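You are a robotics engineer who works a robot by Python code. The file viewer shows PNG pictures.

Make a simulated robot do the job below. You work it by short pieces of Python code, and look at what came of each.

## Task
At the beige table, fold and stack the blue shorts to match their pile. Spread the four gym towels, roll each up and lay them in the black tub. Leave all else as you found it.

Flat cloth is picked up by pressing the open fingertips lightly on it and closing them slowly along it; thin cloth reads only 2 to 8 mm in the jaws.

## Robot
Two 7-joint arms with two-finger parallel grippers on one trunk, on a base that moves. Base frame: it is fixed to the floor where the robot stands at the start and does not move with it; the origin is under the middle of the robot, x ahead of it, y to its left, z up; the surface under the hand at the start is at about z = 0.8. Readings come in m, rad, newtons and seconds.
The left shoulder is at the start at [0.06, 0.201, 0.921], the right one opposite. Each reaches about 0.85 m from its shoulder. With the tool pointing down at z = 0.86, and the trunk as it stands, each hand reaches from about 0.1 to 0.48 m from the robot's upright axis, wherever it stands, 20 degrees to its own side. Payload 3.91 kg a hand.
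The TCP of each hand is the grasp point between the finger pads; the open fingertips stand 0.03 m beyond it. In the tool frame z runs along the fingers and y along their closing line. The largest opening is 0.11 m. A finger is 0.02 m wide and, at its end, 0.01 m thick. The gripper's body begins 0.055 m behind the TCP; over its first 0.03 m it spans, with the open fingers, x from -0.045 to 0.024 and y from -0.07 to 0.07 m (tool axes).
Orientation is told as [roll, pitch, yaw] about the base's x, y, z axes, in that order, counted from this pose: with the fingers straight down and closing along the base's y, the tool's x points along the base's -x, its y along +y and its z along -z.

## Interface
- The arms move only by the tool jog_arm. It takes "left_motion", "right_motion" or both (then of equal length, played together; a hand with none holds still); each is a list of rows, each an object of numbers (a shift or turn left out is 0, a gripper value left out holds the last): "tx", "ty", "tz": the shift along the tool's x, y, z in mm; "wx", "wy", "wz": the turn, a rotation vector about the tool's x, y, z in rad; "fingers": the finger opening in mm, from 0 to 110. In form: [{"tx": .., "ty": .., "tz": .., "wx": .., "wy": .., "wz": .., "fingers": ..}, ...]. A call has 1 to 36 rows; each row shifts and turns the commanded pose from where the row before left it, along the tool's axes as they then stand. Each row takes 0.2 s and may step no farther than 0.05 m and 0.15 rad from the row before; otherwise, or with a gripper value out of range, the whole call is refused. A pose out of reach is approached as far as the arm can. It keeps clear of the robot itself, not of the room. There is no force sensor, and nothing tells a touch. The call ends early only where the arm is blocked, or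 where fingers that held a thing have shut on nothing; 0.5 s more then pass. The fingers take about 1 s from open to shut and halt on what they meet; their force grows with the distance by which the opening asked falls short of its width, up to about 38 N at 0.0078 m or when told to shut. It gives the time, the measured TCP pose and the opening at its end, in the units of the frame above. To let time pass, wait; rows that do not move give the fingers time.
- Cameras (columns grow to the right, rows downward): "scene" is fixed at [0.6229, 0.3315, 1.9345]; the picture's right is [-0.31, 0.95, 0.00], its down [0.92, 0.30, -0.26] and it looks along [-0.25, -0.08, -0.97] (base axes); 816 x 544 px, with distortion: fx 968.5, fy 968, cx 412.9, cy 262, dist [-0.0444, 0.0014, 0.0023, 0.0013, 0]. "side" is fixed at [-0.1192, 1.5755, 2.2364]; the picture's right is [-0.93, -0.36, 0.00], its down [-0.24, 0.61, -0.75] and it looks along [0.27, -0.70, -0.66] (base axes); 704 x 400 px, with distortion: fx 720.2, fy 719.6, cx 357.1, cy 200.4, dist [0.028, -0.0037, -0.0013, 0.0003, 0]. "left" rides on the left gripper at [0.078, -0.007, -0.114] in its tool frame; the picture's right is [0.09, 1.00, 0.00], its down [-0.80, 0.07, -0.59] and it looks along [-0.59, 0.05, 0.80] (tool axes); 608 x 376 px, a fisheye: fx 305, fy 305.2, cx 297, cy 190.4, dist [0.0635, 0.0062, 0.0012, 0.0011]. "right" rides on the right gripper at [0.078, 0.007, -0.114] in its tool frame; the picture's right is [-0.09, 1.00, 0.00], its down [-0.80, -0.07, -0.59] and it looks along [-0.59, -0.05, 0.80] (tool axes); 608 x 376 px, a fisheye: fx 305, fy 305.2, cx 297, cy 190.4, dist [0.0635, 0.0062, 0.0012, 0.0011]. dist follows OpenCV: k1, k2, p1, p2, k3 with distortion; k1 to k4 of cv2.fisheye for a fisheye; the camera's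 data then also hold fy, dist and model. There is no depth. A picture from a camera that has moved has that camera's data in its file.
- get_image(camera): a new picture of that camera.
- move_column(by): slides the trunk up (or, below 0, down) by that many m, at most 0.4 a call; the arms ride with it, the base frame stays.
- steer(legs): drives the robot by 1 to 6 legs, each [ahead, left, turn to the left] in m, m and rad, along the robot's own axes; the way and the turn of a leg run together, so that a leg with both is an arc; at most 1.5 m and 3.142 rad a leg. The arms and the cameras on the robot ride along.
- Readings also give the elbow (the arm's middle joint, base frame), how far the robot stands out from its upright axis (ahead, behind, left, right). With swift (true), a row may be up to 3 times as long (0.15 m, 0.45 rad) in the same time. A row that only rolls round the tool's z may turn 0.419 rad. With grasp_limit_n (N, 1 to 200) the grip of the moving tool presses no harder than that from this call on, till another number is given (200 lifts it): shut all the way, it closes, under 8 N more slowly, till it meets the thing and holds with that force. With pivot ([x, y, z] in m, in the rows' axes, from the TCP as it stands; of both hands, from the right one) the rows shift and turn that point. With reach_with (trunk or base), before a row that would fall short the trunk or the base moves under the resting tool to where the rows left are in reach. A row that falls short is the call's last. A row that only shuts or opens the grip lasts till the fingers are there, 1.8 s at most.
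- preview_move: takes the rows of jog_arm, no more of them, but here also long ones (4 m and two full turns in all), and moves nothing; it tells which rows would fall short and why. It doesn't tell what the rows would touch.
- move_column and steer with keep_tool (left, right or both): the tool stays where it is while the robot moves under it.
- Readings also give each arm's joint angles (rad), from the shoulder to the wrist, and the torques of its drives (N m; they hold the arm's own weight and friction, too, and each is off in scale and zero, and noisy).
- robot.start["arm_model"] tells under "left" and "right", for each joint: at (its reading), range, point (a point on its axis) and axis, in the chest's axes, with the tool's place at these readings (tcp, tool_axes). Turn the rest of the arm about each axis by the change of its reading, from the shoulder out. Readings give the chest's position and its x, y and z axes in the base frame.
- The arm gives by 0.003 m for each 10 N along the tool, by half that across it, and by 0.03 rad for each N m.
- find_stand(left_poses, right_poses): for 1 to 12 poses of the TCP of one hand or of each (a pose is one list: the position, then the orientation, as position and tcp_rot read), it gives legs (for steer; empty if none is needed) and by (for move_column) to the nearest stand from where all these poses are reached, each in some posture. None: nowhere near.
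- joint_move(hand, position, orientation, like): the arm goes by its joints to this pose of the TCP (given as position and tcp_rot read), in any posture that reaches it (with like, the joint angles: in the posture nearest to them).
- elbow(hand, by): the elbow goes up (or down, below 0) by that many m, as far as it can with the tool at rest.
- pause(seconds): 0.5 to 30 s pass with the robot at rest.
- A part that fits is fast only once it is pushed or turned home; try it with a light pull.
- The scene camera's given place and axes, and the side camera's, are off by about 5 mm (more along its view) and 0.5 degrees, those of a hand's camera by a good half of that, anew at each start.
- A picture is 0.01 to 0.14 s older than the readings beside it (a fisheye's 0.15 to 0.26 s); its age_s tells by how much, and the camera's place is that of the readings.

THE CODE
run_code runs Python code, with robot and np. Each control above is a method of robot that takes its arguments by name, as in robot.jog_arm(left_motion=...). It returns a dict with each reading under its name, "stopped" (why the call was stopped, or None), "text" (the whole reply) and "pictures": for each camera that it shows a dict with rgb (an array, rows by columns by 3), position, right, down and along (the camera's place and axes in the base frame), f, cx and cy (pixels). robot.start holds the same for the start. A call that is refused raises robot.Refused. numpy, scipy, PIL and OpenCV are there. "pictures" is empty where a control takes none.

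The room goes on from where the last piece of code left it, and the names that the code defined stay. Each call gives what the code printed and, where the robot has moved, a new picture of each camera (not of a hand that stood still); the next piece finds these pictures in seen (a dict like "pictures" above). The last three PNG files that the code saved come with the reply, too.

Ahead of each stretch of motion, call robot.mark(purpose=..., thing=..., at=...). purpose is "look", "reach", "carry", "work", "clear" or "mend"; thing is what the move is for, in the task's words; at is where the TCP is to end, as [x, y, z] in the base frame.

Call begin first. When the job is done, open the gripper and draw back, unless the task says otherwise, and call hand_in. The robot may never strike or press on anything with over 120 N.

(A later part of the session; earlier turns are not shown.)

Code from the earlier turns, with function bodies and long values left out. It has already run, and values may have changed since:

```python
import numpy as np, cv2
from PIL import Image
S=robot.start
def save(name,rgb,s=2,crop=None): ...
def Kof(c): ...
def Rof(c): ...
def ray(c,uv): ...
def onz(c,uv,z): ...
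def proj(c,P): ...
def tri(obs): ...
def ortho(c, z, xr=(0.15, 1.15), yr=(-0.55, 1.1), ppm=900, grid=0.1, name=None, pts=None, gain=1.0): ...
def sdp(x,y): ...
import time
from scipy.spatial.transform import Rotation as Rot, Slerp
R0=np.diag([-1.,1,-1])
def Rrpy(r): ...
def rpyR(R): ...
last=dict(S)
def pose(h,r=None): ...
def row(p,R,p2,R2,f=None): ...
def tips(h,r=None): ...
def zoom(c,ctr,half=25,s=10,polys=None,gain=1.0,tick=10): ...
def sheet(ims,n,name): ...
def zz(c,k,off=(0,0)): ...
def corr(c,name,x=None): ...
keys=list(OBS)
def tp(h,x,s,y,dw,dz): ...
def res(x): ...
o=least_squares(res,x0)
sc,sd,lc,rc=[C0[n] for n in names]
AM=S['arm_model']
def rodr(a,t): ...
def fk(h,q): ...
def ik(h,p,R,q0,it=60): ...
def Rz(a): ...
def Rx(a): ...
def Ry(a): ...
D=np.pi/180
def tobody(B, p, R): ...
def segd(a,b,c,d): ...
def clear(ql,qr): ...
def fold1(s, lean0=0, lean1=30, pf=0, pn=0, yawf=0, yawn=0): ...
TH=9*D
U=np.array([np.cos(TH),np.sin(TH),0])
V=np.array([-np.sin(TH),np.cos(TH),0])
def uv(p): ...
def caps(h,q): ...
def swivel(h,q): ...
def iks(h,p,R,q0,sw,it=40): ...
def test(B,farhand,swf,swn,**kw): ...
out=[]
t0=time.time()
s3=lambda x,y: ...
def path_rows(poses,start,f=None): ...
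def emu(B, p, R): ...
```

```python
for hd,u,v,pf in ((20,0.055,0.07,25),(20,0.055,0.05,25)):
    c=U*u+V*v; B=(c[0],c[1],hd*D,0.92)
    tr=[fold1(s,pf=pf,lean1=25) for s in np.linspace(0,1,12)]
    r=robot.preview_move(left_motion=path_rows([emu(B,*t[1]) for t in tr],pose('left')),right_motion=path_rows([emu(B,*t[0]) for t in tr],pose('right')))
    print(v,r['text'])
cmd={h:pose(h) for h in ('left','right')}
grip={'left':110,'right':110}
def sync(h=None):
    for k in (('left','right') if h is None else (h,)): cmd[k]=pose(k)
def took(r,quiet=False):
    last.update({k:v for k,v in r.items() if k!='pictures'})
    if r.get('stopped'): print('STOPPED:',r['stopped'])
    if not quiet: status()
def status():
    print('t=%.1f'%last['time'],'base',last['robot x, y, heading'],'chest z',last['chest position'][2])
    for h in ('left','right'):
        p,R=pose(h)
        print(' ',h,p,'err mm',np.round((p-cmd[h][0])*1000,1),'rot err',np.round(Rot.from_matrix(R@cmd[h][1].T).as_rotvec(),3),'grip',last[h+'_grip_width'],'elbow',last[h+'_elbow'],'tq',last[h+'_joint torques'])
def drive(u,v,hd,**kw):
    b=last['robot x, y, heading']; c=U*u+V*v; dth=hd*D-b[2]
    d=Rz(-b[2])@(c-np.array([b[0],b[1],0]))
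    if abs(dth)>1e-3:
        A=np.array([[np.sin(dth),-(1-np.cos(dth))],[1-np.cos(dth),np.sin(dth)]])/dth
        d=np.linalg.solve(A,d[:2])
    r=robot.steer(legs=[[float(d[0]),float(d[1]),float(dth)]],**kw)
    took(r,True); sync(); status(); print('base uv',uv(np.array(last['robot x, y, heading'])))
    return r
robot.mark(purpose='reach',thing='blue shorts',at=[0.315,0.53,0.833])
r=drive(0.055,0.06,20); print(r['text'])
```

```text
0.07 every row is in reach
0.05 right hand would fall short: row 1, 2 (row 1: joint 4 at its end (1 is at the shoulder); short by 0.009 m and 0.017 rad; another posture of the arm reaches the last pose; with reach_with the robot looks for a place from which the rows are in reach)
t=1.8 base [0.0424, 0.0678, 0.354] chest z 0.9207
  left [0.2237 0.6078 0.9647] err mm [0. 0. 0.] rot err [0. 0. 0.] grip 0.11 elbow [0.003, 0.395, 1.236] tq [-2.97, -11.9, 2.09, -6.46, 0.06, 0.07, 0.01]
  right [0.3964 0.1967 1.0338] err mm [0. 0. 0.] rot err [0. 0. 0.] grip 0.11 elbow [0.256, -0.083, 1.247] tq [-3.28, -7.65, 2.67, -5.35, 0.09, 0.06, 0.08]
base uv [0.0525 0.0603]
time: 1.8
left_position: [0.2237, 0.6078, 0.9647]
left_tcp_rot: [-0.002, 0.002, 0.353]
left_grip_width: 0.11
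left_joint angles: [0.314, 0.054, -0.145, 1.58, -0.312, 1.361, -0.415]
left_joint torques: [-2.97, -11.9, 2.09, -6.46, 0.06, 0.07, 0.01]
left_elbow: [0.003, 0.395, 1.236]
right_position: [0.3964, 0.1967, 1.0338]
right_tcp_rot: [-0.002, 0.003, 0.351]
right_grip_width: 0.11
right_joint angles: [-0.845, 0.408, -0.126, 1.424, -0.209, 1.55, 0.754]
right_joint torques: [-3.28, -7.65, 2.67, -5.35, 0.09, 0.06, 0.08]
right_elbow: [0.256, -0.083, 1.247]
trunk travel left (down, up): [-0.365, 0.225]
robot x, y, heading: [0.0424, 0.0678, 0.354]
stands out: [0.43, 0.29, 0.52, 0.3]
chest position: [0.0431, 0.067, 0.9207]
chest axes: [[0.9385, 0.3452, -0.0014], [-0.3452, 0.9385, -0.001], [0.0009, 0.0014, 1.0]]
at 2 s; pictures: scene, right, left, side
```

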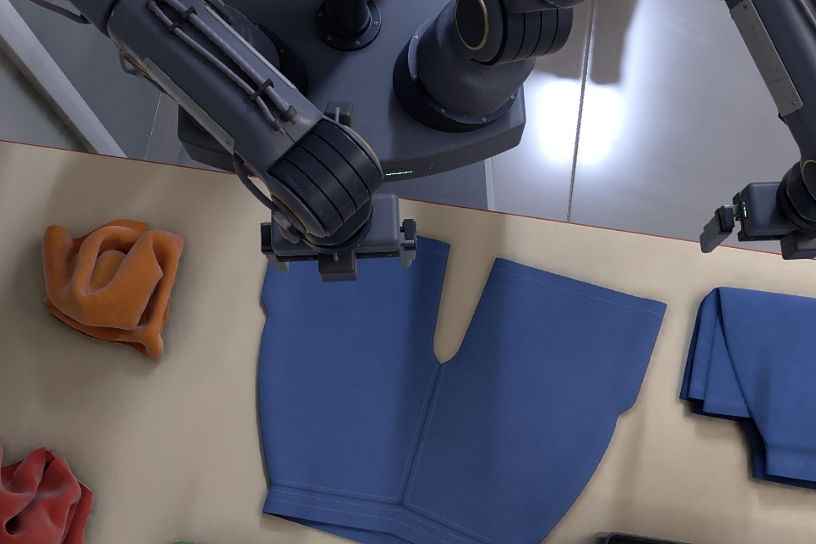

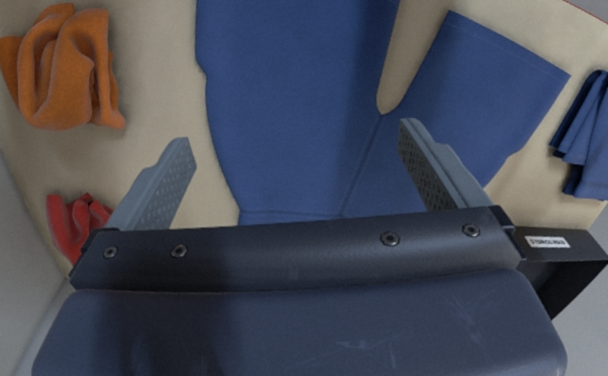

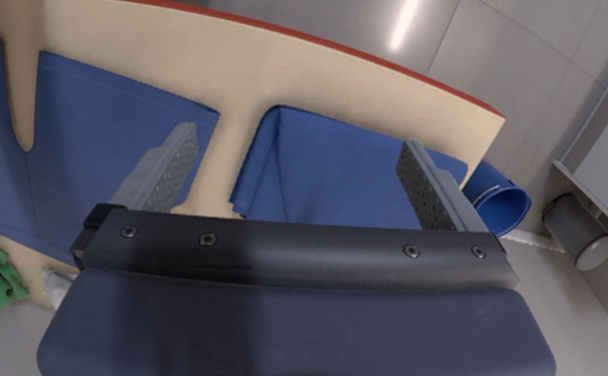

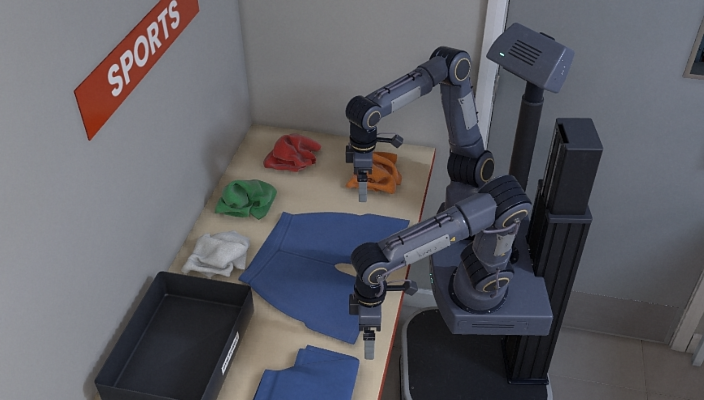

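```python
def cams(src=None):
    src=seen if src is None else src
    return {n:corr(c,n) for n,c in src.items()}
def shot(n): return corr(robot.get_image(camera=n)['pictures'][n],n)
C1=cams()
PT={k:o.x[27+2*j:29+2*j] for j,k in enumerate(keys)}
a=ortho(C1['left'],0.824,(0.15,0.5),(0.5,0.95),1600,0.05)
b=ortho(C1['left'],0.804,(0.15,0.5),(0.2,0.65),1600,0.05,pts=PT.values())
Image.fromarray(np.hstack([a,b])).save('a.png')
ortho(C1['right'],0.804,(0.2,0.85),(-0.3,0.9),1200,0.05,'b.png',pts=PT.values(),gain=1.4);
save('c.png',C1['right']['rgb'],8,(510,220,608,300))
```

```text
at 2 s; pictures: a.png, b.png, c.png
```

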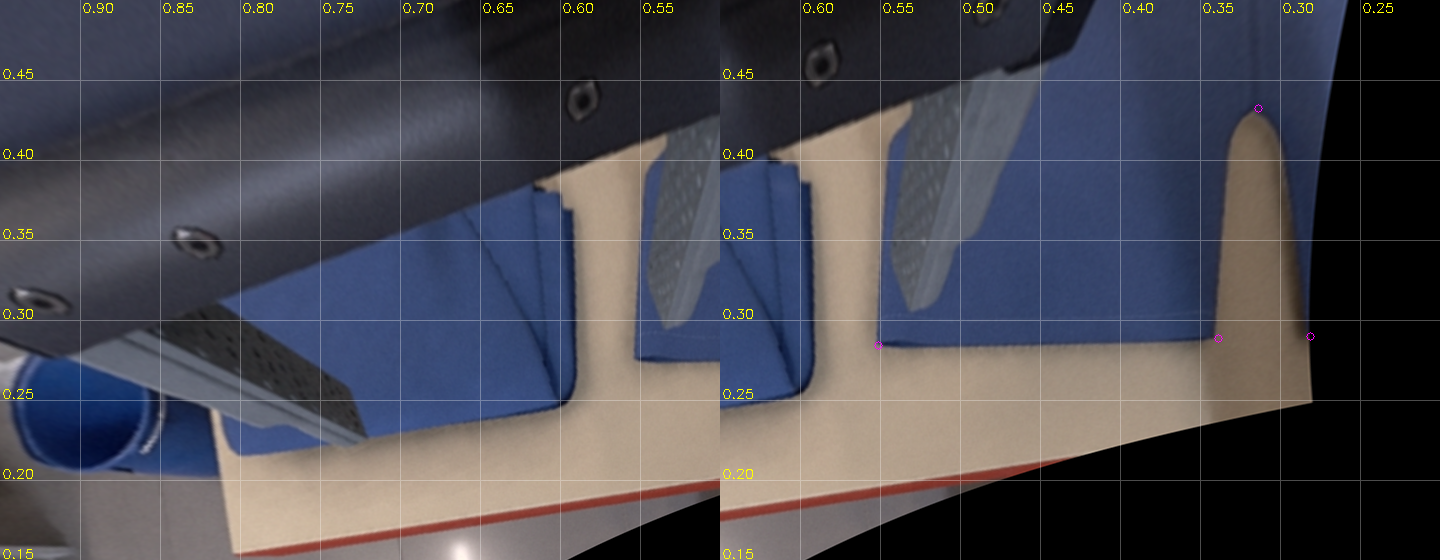

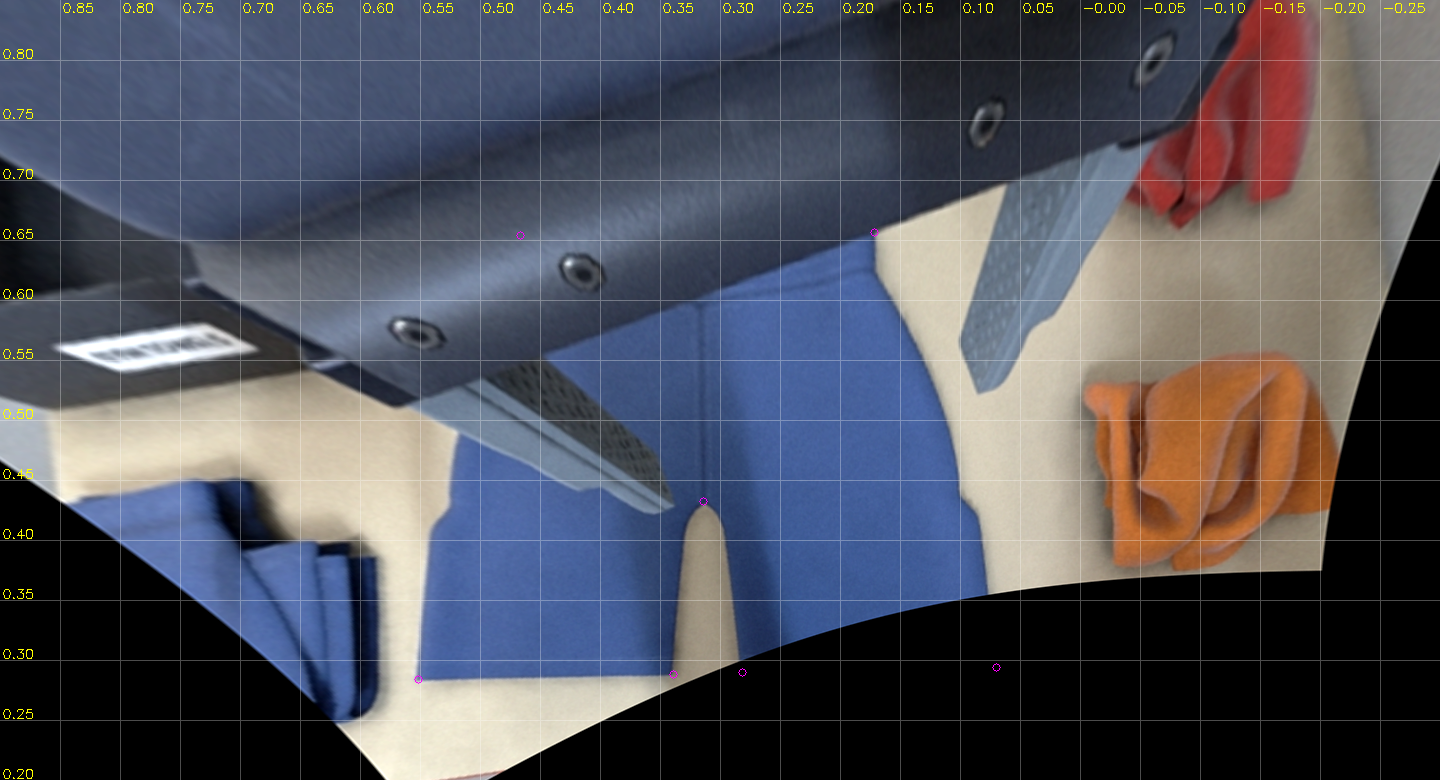

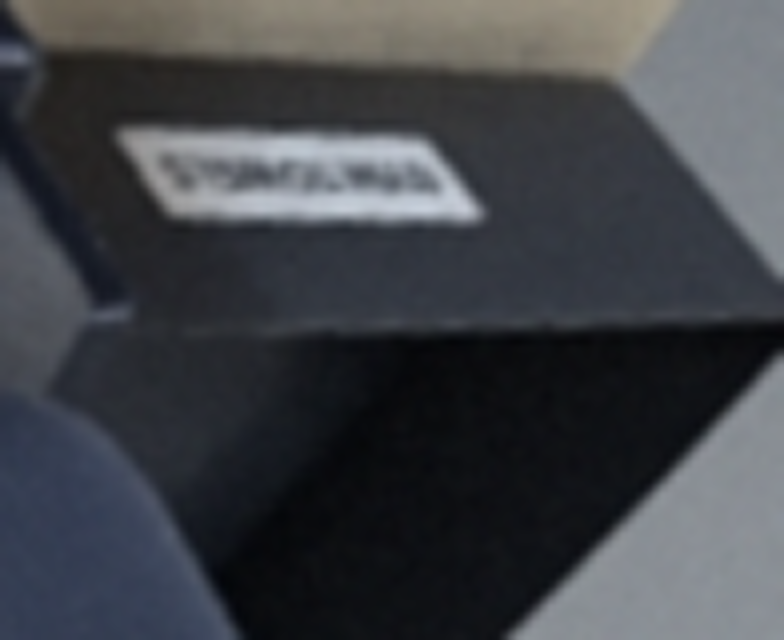

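```python
HS=('left','right')
def ori(yaw=0,pitch=0,lean=0):
    # degrees; pitch>0: fingers point ahead, lean>0: fingers point to the left (before the yaw)
    return Rz(yaw*D)@Rx(lean*D)@Ry(-pitch*D)@R0
def tipat(p,R): return np.array(p,float)-0.03*R[:,2]
def lowz(p,R,w):
    return min((p+R@np.array([x,s*(w/2000+y),0.03]))[2] for x in (-.01,.01) for s in (-1,1) for y in (0,0.007))
def touch(xy,R,w,z):
    p=tipat([xy[0],xy[1],z],R); p[2]+=z-lowz(p,R,w); return p
def interp(a,b,t):
    return a[0]+(b[0]-a[0])*t, a[1]@Rot.from_rotvec(Rot.from_matrix(a[1].T@b[1]).as_rotvec()*t).as_matrix()
def curve(keys_,s,blend):
    n=len(keys_)-1; k=int(round(s))
    if 0<k<n and blend>0 and abs(s-k)<blend:
        t=(s-k+blend)/(2*blend); A=interp(keys_[k-1],keys_[k],1-blend); Bq=interp(keys_[k],keys_[k+1],blend)
        return interp(interp(A,keys_[k],t),interp(keys_[k],Bq,t),t)
    i=min(int(s),n-1); return interp(keys_[i],keys_[i+1],s-i)
def plan(left=None,right=None,step=0.042,turn=0.135,blend=0.35,ease=True,start=None):
    # vias: (p,R) or (p,R,fingers); the fingers' value is sent as the stretch to that via begins
    W={h:v for h,v in (('left',left),('right',right)) if v}; n=len(next(iter(W.values())))
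    st=cmd if start is None else start
    K={h:[st[h]]+[(np.array(w[0],float),w[1]) for w in v] for h,v in W.items()}
    steps=np.broadcast_to(step,(n,))
    ss=np.linspace(0,n,30*n+1); c=np.zeros(len(ss)-1); seg=np.minimum(ss[:-1].astype(int),n-1)
    for h in W:
        P=[curve(K[h],s,blend) for s in ss]
        c=np.maximum(c,[max(np.linalg.norm(b[0]-a[0])/steps[g],Rot.from_matrix(a[1].T@b[1]).magnitude()/turn) for a,b,g in zip(P[:-1],P[1:],seg)])
    cum=np.r_[0,np.cumsum(c+1e-7)]; T=cum[-1]
    if ease and T>1.5:
        m=int(np.ceil(T+1)); w=np.ones(m); w[0]=w[-1]=0.5
    else: m=max(1,int(np.ceil(T))); w=np.ones(m)
    sv=np.interp(np.cumsum(w)/w.sum()*T,cum,ss); sv[-1]=n
    out={}
    for h in W:
        out[h]=[];prev=0
        for s in sv:
            p,R=curve(K[h],s,blend); f=None
            for j in range(min(int((prev+s)/2),n-1)+1):
                if len(W[h][j])>2 and W[h][j][2] is not None: f=W[h][j][2]
            out[h].append((p,R,f)); prev=s
    return out
def mkrows(tr):
    rows={}
    for h,L in tr.items():
        p,R=cmd[h]; rows[h]=[]
        for p2,R2,f in L: rows[h].append(row(p,R,p2,R2,f)); p,R=np.array(p2,float),R2
    return rows
def check(tr):
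    n=len(next(iter(tr.values()))); k=int(np.ceil(n/36))
    idx=sorted(set(list(range(k-1,n,k))+[n-1]))[-36:]
    rows=mkrows({h:[L[i] for i in idx] for h,L in tr.items()})
    t=robot.preview_move(**{h+'_motion':v for h,v in rows.items()})['text']
    return t
def run(tr,pre=True,quiet=False,**kw):
    if pre:
        t=check(tr)
        if 'every row is in reach' not in t: print('NOT RUN:',t); raise RuntimeError('preview')
    n=len(next(iter(tr.values()))); rows=mkrows(tr)
    for i in range(0,n,36):
        r=robot.jog_arm(**{h+'_motion':v[i:i+36] for h,v in rows.items()},**kw)
        for h,L in tr.items():
            cmd[h]=(np.array(L[min(i+36,n)-1][0],float),L[min(i+36,n)-1][1])
            for w in L[:i+36]:
                if w[2] is not None: grip[h]=w[2]
        took(r,True)
        if r.get('stopped'):
            status(); print(r['text'][:600]); sync(); raise RuntimeError('stopped')
    if not quiet: status()
    return r
def cat(*trs):
    return {h:sum([list(t[h]) for t in trs],[]) for h in trs[0]}
def endof(tr): return {**cmd,**{h:(L[-1][0],L[-1][1]) for h,L in tr.items()}}
RL=ori(0,0,0); RR=ori(12,32,0)
pL=touch((0.310,0.525),RL,40,0.812); pR=touch((0.638,0.441),RR,40,0.812)
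tr=plan(left=[(pL+[0,0,0.05],RL,40),(pL,RL)],right=[(pR+[-0.02,-0.01,0.06],RR,40),(pR,RR)],step=[0.042,0.025])
print(len(tr['left']),check(tr))
robot.mark(purpose='reach',thing='blue shorts',at=list(map(float,pL)))
r=run(tr)
```

```text
12 every row is in reach
t=5.3 base [0.0425, 0.0679, 0.354] chest z 0.9207
  left [0.3099 0.5238 0.8433] err mm [-0.1 -1.2  1.3] rot err [-0.004  0.003 -0.003] grip 0.0402 elbow [0.067, 0.426, 1.221] tq [-5.17, -14.33, 2.58, -5.65, 0.07, 0.14, 0.07]
  right [0.622  0.4371 0.8436] err mm [-0.4 -0.6  0.9] rot err [ 0.002 -0.001  0.001] grip 0.0399 elbow [0.342, 0.154, 1.055] tq [-6.47, -18.67, 0.37, -5.9, -0.58, -0.31, 0.06]
at 5 s; pictures: scene, right, left, side
```

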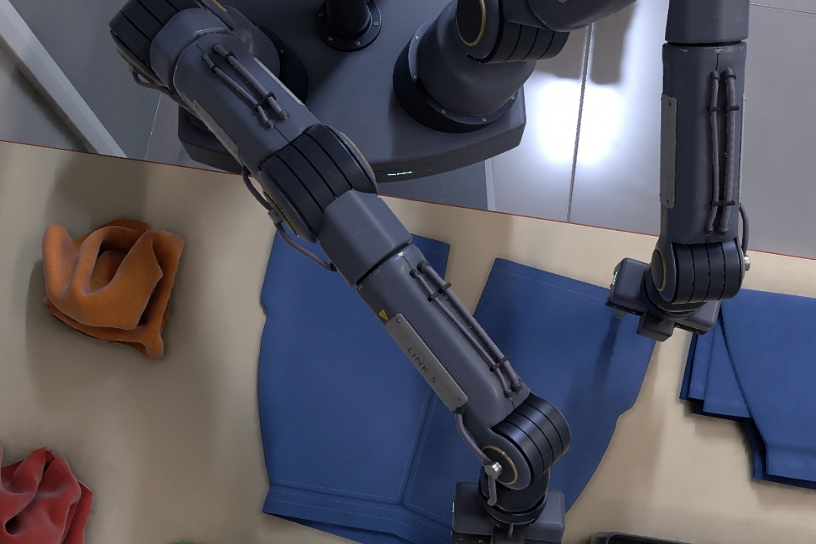

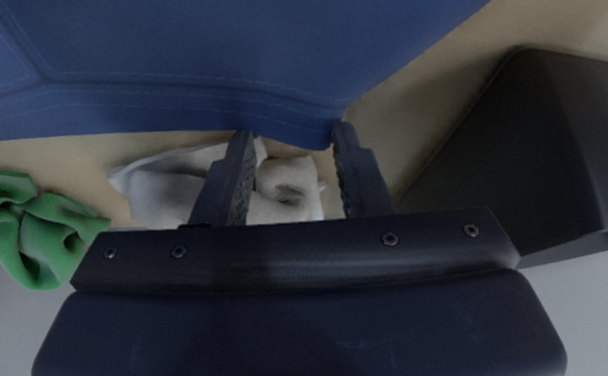

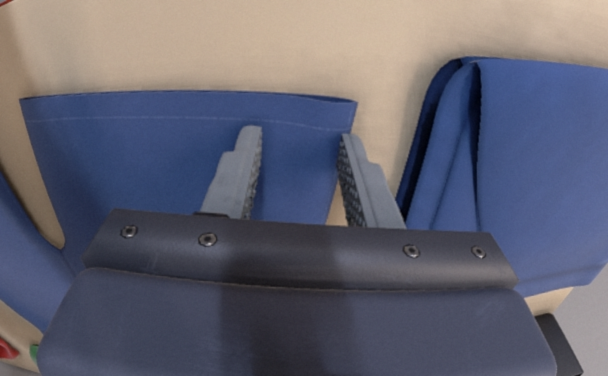

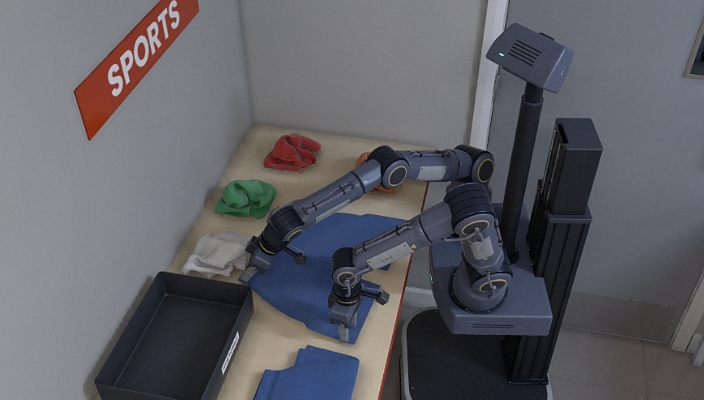

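```python
def foot(p,R,w,z=None):
    out=[]
    for s in (-1,1):
        q=np.array([p+R@np.array([x,s*y,0.03]) for x,y in ((0.01,w/2000),(0.01,w/2000+0.01),(-0.01,w/2000+0.01),(-0.01,w/2000))])
        if z is not None: q[:,2]=z
        out.append(q)
    return out
C=cams()
sheet([zoom(C['left'],(297,140),80,5,foot(*cmd['left'],40,0.804),1.3,20),zoom(C['right'],(297,130),80,5,foot(*cmd['right'],40,0.804),2.0,20)],2,'a.png')
def wrench(h,r1,r0):
    q=np.array(r1[h+'_joint angles']); p,R,pts,axs=fk(h,q)
    J=np.cross(axs,p+0.03*R[:,2]-pts).T
    dt=np.array(r1[h+'_joint torques'])-np.array(r0[h+'_joint torques'])
    F=np.linalg.lstsq(J.T,-dt,rcond=None)[0]
    return np.round(Rz(r1['robot x, y, heading'][2])@F,1)
free=dict(last)
```

```text
at 5 s; pictures: a.png
```

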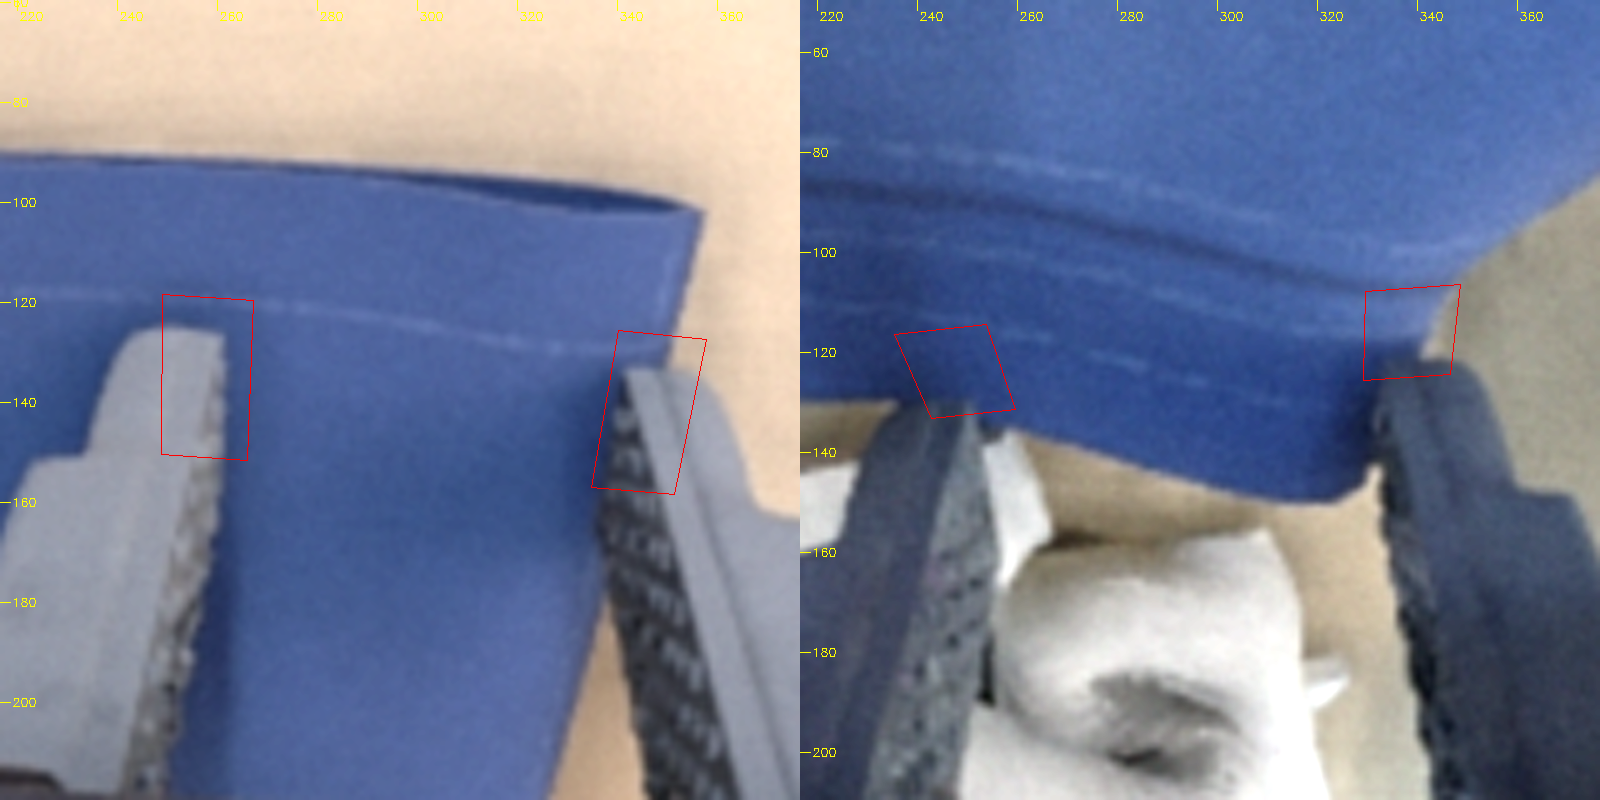

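```python
pL=touch((0.310,0.527),RL,40,0.800); pR=touch((0.638,0.443),RR,40,0.800)
r=run(plan(left=[(pL,RL)],right=[(pR,RR)],step=0.007,ease=False))
for h in HS: print(h,wrench(h,last,free),lowz(*pose(h),40))
```

```text
t=6.2 base [0.0425, 0.0678, 0.354] chest z 0.9209
  left [0.3097 0.5251 0.8323] err mm [-0.3 -1.9  2.3] rot err [-0.005  0.003 -0.003] grip 0.0402 elbow [0.073, 0.43, 1.219] tq [-3.33, -12.66, 1.91, -4.85, -0.04, -0.06, 0.0]
  right [0.6216 0.4382 0.8334] err mm [-0.8 -1.5  2.7] rot err [ 0.002 -0.001  0.001] grip 0.0399 elbow [0.342, 0.156, 1.051] tq [-6.1, -17.49, 0.46, -5.39, -0.24, -0.17, 0.04]
left [ 0.2 -2.   5.9] 0.8021355112124263
right [-0.2 -0.3  1.8] 0.8026247837801849
at 6 s; pictures: scene, right, left, side
```

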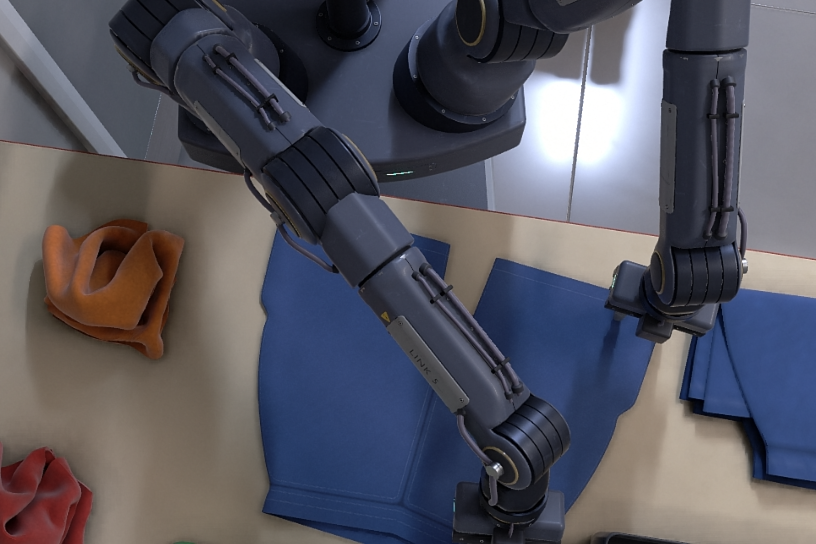

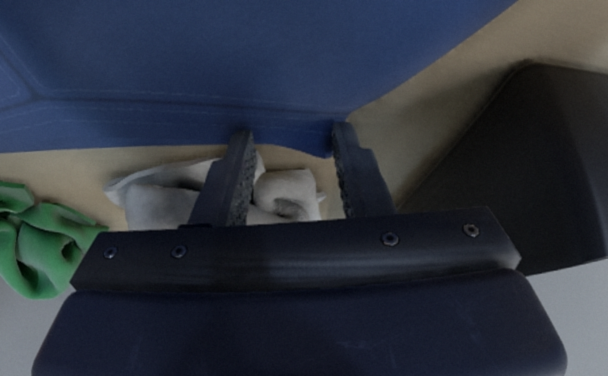

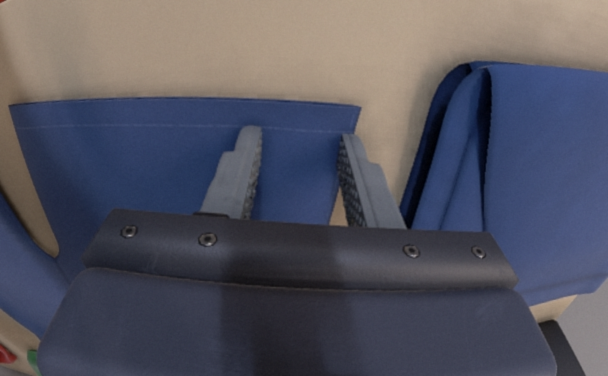

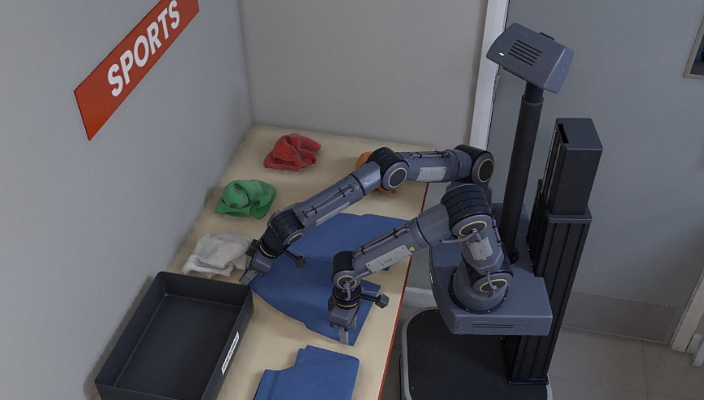

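```python
def pinch_tr(spec,w0,n=5,wend=14):
    # spec: hand -> (p,R,shift along the tool's y as a share of the closed way: +1 keeps the +y finger still)
    out={}
    for h,(p,R,k) in spec.items():
        ws=list(np.linspace(w0,wend,n+1)[1:])+[0,0,0]; L=[]
        for w in ws:
            L.append((np.array(p)+R[:,1]*k*(w0-max(w,5))/2000,R,float(w)))
        out[h]=L
    return out
robot.mark(purpose='work',thing='blue shorts',at=[0.31,0.51,0.85])
tr=pinch_tr({'left':(pL,RL,-0.8),'right':(pR-[0,0,0.0008],RR,-0.8)},40,4)
e=endof(tr)
tr=cat(tr,plan(left=[(e['left'][0]+[0,-0.002,0.025],RL)],right=[(e['right'][0]+[0,-0.002,0.02],RR)],step=0.013,ease=False,start=e))
r=run(tr)
```

```text
t=8.5 base [0.0425, 0.0678, 0.354] chest z 0.9207
  left [0.3093 0.5097 0.8563] err mm [-0.7 -1.3  1.3] rot err [-0.005 -0.002 -0.002] grip 0.0022 elbow [0.057, 0.419, 1.226] tq [-3.57, -13.45, 1.92, -4.67, -0.09, 0.16, 0.06]
  right [0.6242 0.4233 0.8505] err mm [-1.2 -0.7  0.6] rot err [0.004 0.002 0.002] grip 0.0039 elbow [0.342, 0.144, 1.074] tq [-5.88, -19.49, -0.64, -5.79, -0.97, -0.62, 0.08]
at 9 s; pictures: scene, right, left, side
```

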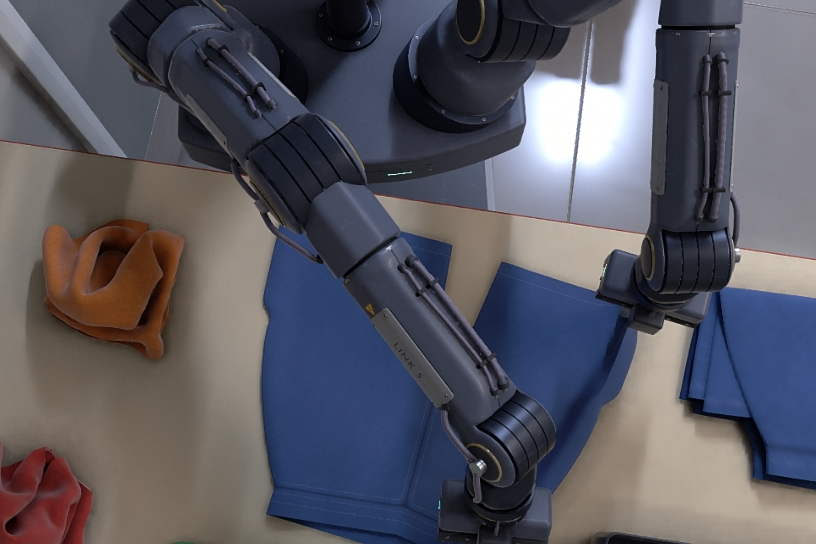

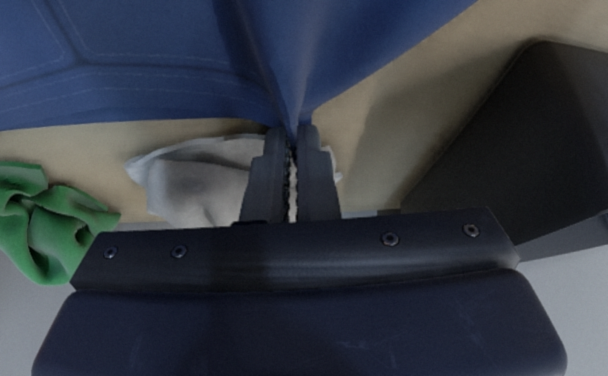

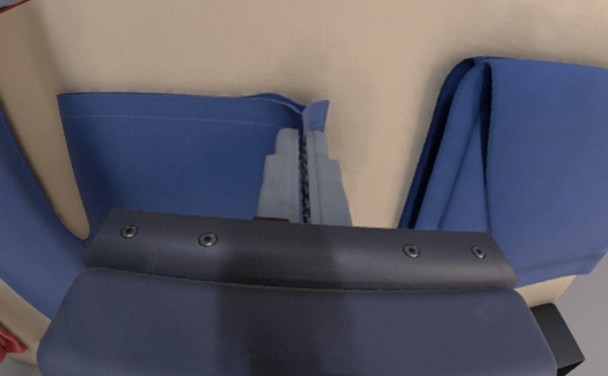

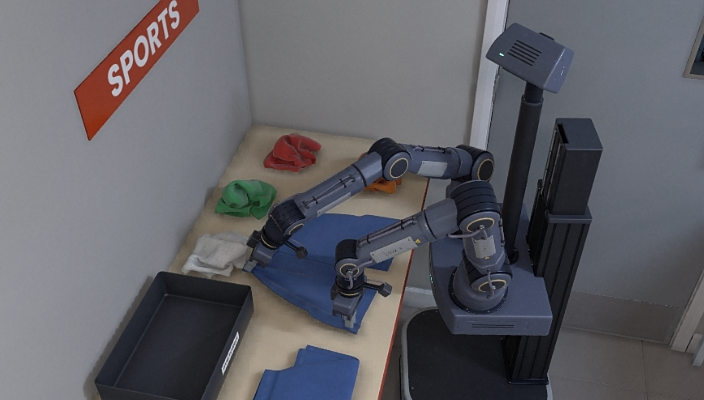

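```python
C=cams()
ortho(C['scene'],0.804,(0.2,0.72),(0.0,0.65),1800,0.05,'a.png',pts=PT.values(),gain=1.3);
sheet([zoom(C['left'],(297,130),60,6,None,1.3,20),zoom(C['right'],(297,120),60,6,None,2.0,20)],2,'b.png')
ortho(C['side'],0.804,(0.2,0.72),(0.0,0.65),1500,0.05,'c.png',pts=PT.values(),gain=1.3);
```

```text
at 9 s; pictures: a.png, b.png, c.png
```

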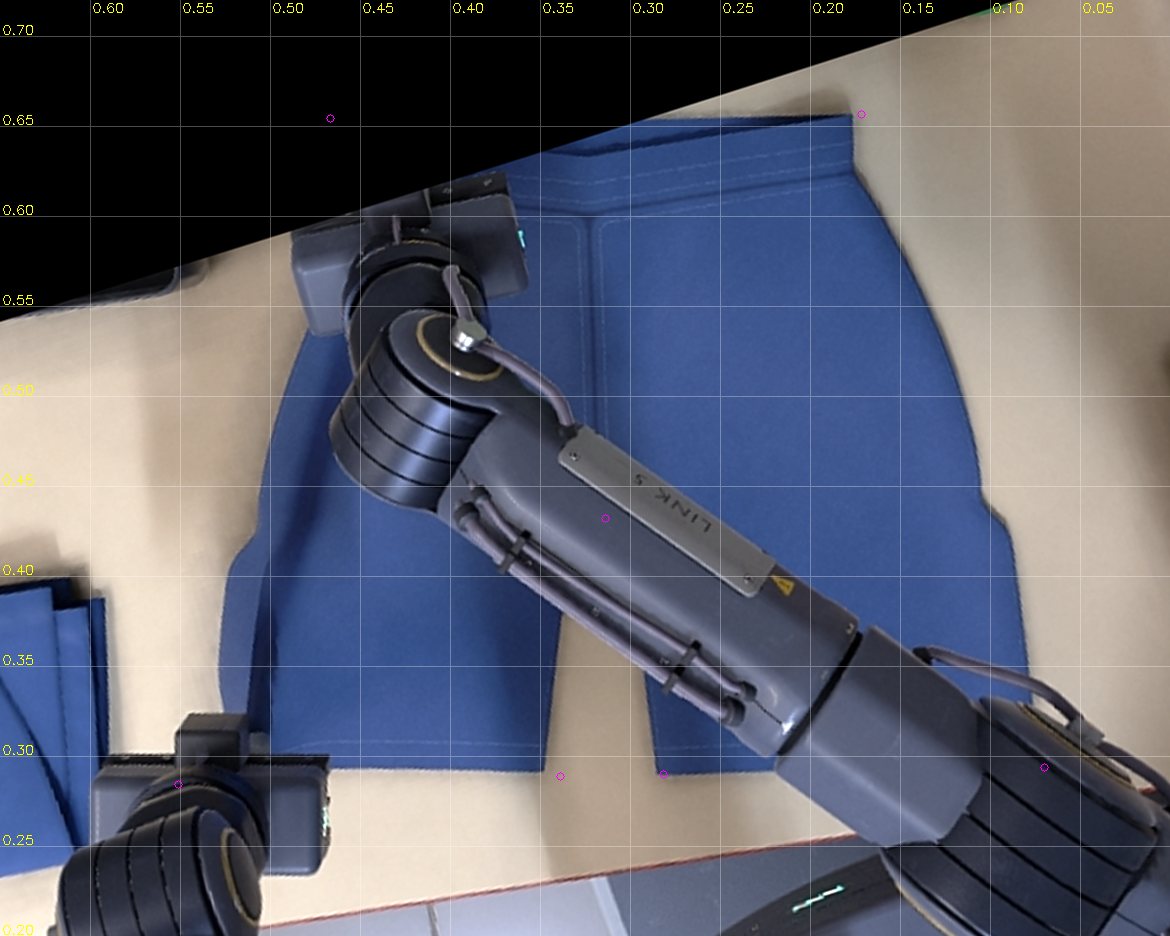

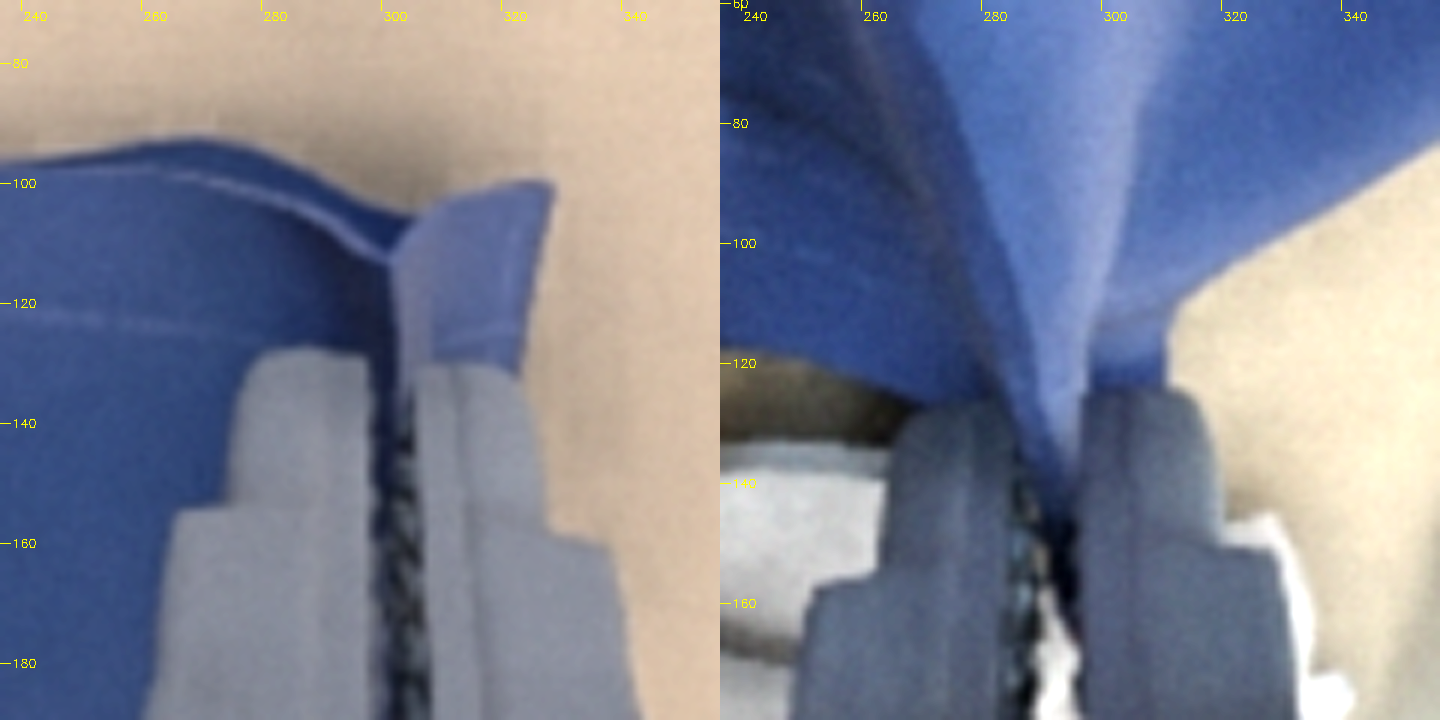

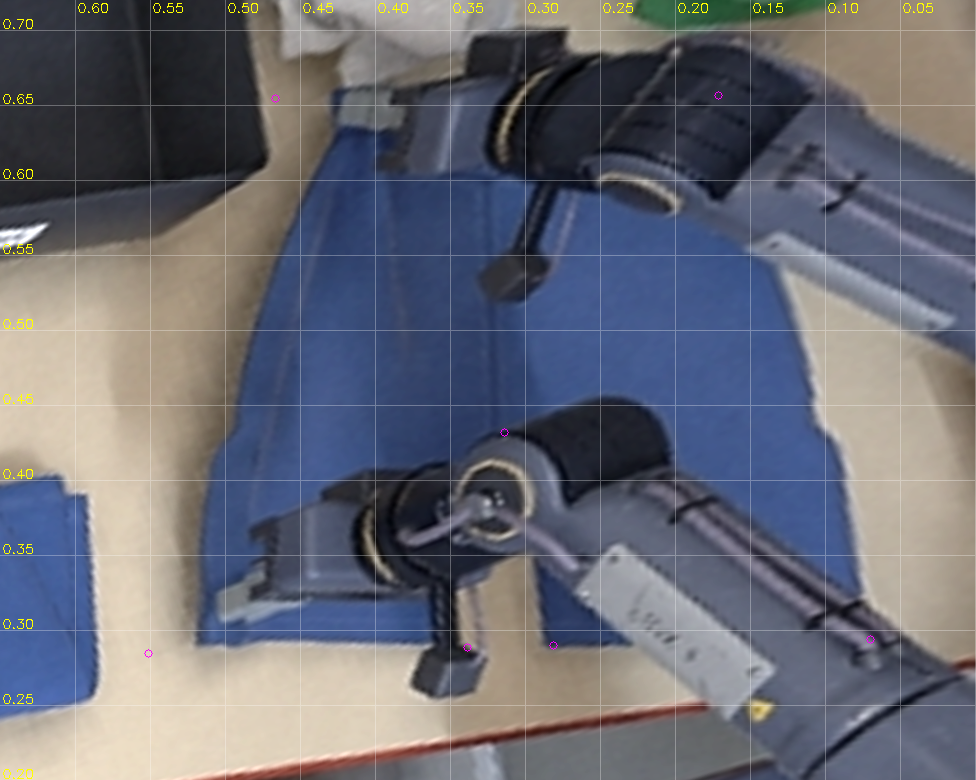

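```python
def tipof(pr): return pr[0]+0.03*pr[1][:,2]
def foldarc(n,lean=25):
    out={'left':[],'right':[]}
    for i in range(1,n+1):
        s=i/n; s=s-0.5*np.sin(2*np.pi*s)/(2*np.pi)
        for h,end,yc in (('left',np.array([0.318,0.131,0.816]),0.317),('right',np.array([0.641,0.224,0.819]),0.323)):
            t0=tipof(cmd[h]); a=np.pi*s; r=(t0[1]-end[1])/2
            tip=np.array([t0[0]+(end[0]-t0[0])*s,(t0[1]+end[1])/2+r*np.cos(a),t0[2]+(end[2]-t0[2])*s+(0.9*r-0.02)*np.sin(a)])
            R=Rx(lean*s*D)@(ori(0,0,0) if h=='left' else ori(12-16*s,32-7*s,0))
            out[h].append((tipat(tip,R),R,None))
    return out
for lean in (30,25,20):
    tr=foldarc(22,lean); t=check(tr); print(lean,t)
    if 'every' in t: break
robot.mark(purpose='work',thing='blue shorts',at=list(map(float,tr['left'][-1][0])))
r=run(tr)
```

```text
30 every row is in reach
t=14.0 base [0.0425, 0.0679, 0.354] chest z 0.921
  left [0.3173 0.1148 0.8425] err mm [-0.7 -1.2  0.5] rot err [-0.004  0.004  0.002] grip 0.0022 elbow [0.218, 0.249, 1.2] tq [-3.93, -16.79, 2.56, -3.94, 0.07, 0.46, 0.0]
  right [0.628  0.2104 0.8434] err mm [-0.4 -0.8  0.4] rot err [ 0.001  0.001 -0.002] grip 0.0036 elbow [0.36, -0.052, 1.195] tq [-5.45, -12.61, 2.91, -5.13, 0.12, -1.12, 0.16]
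at 14 s; pictures: scene, right, left, side
```

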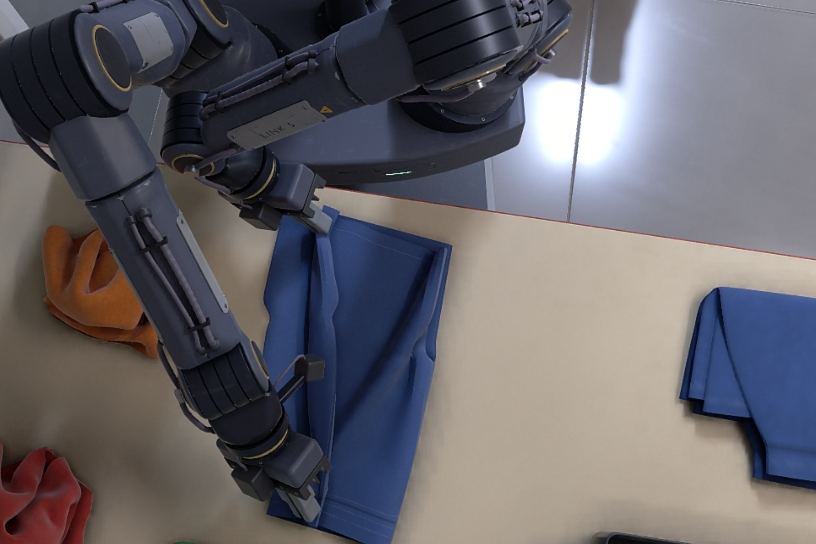

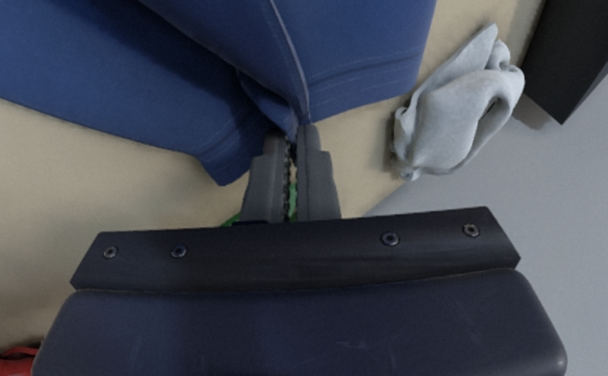

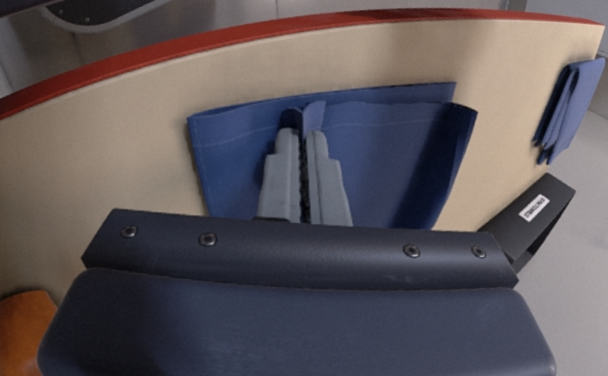

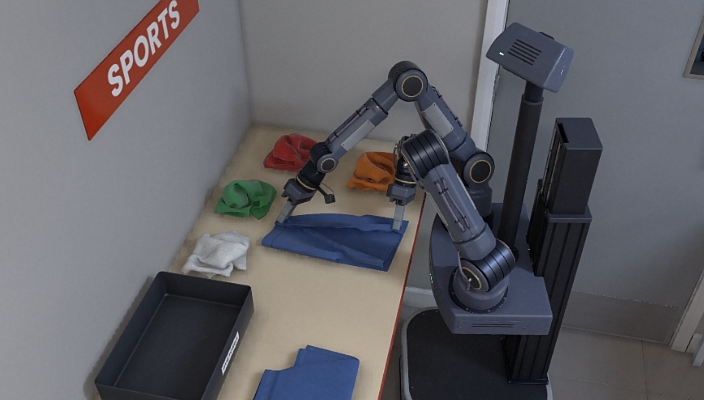

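```python
C=cams()
ortho(C['scene'],0.808,(0.2,0.72),(0.0,0.45),2000,0.05,'a.png',gain=1.4);
ortho(C['left'],0.806,(0.22,0.42),(0.03,0.36),3000,0.05,'b.png',gain=1.4);
ortho(C['right'],0.806,(0.5,0.72),(0.1,0.4),3000,0.05,'c.png',gain=1.6);
```

```text
at 14 s; pictures: a.png, b.png, c.png
```

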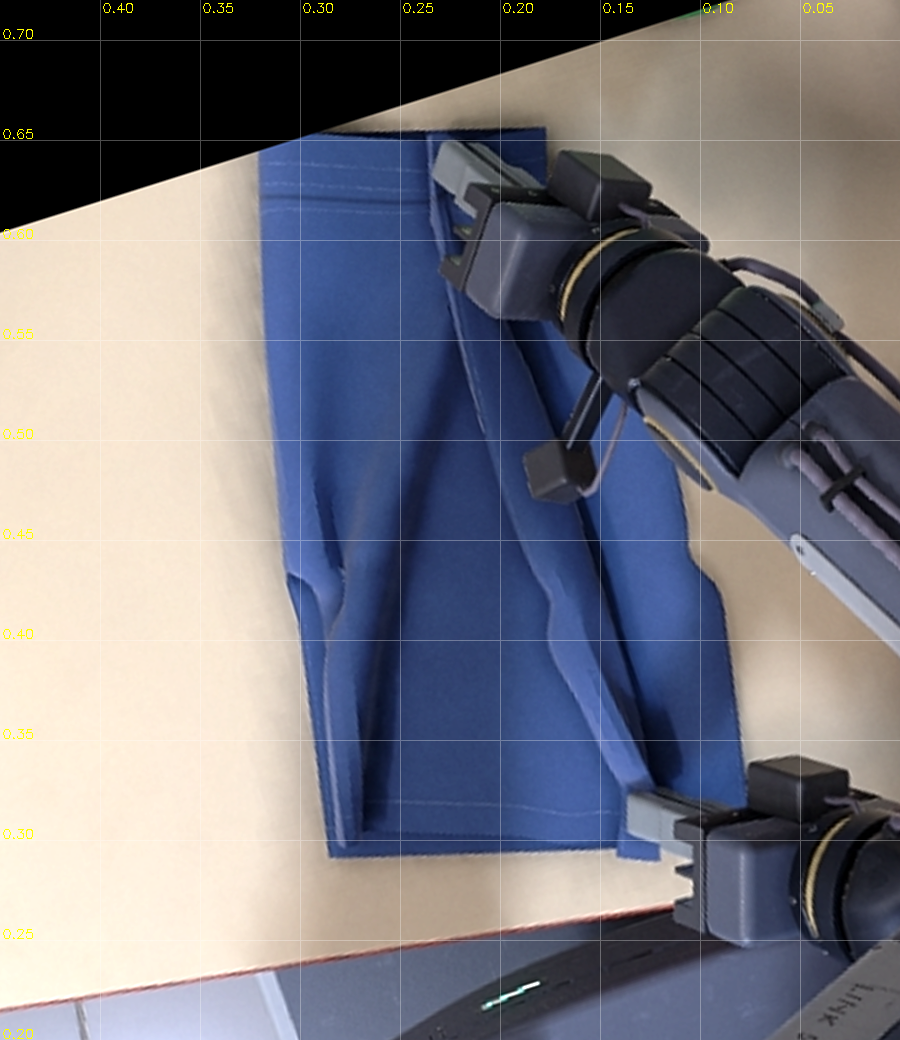

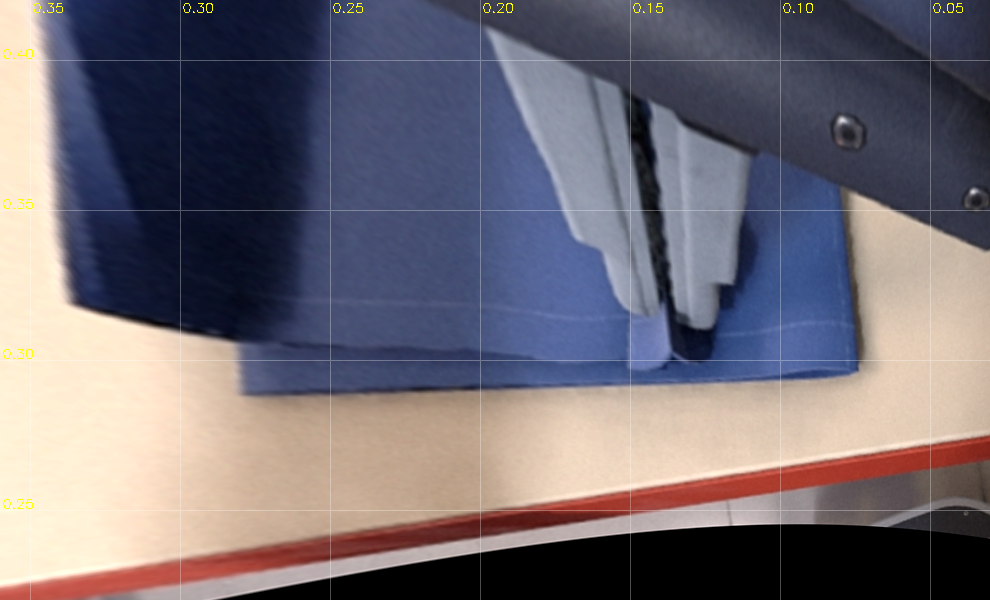

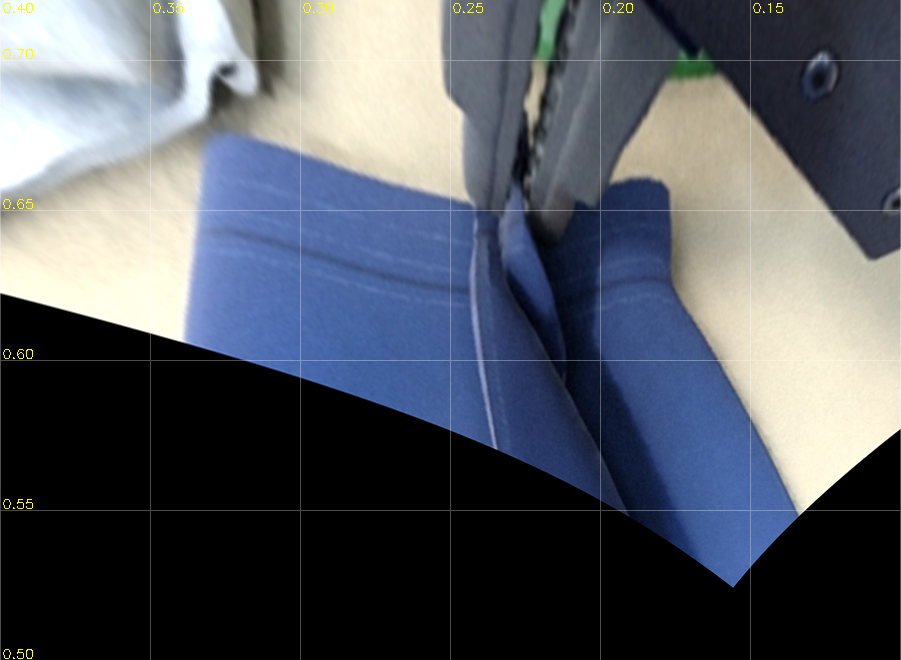

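```python
(pl,Rl),(pr,Rr)=cmd['left'],cmd['right']
robot.mark(purpose='work',thing='blue shorts',at=list(map(float,pl+[-0.005,-0.01,0])))
t1=plan(left=[(pl+[-0.005,-0.010,0],Rl)],right=[(pr+[0,-0.006,0],Rr)],step=0.008,ease=False)
e=endof(t1); pl,pr=e['left'][0],e['right'][0]
t2={'left':[(pl+[0,0,0.004],Rl,24)],'right':[(pr+[0,0,0.004],Rr,24)]}
run(cat(t1,t2),quiet=True)
robot.mark(purpose='clear',thing='blue shorts',at=list(map(float,pl+[0,-0.04,0.07])))
r=run(plan(left=[(pl+[0,-0.035,0.012],Rl),(pl+[0,-0.045,0.07],ori(0,0,10))],right=[(pr+[0,-0.04,0.012],Rr),(pr+[-0.01,-0.06,0.07],Rr)],step=[0.015,0.03]))
C=cams(); ortho(C['scene'],0.808,(0.2,0.72),(0.0,0.45),2000,0.05,'a.png',gain=1.4);
```

```text
t=17.7 base [0.0425, 0.0679, 0.354] chest z 0.921
  left [0.3122 0.0591 0.9125] err mm [-0.8 -1.9  0.5] rot err [ 0.    -0.004  0.   ] grip 0.0242 elbow [0.183, 0.288, 1.222] tq [-3.31, -15.12, 2.83, -5.39, -0.09, 0.13, -0.01]
  right [0.6182 0.1442 0.9138] err mm [-0.2 -1.   0.8] rot err [ 0.001  0.002 -0.002] grip 0.0238 elbow [0.319, -0.123, 1.223] tq [-4.74, -9.74, 3.67, -5.34, 0.17, -0.83, 0.11]
at 18 s; pictures: scene, right, left, side, a.png
```

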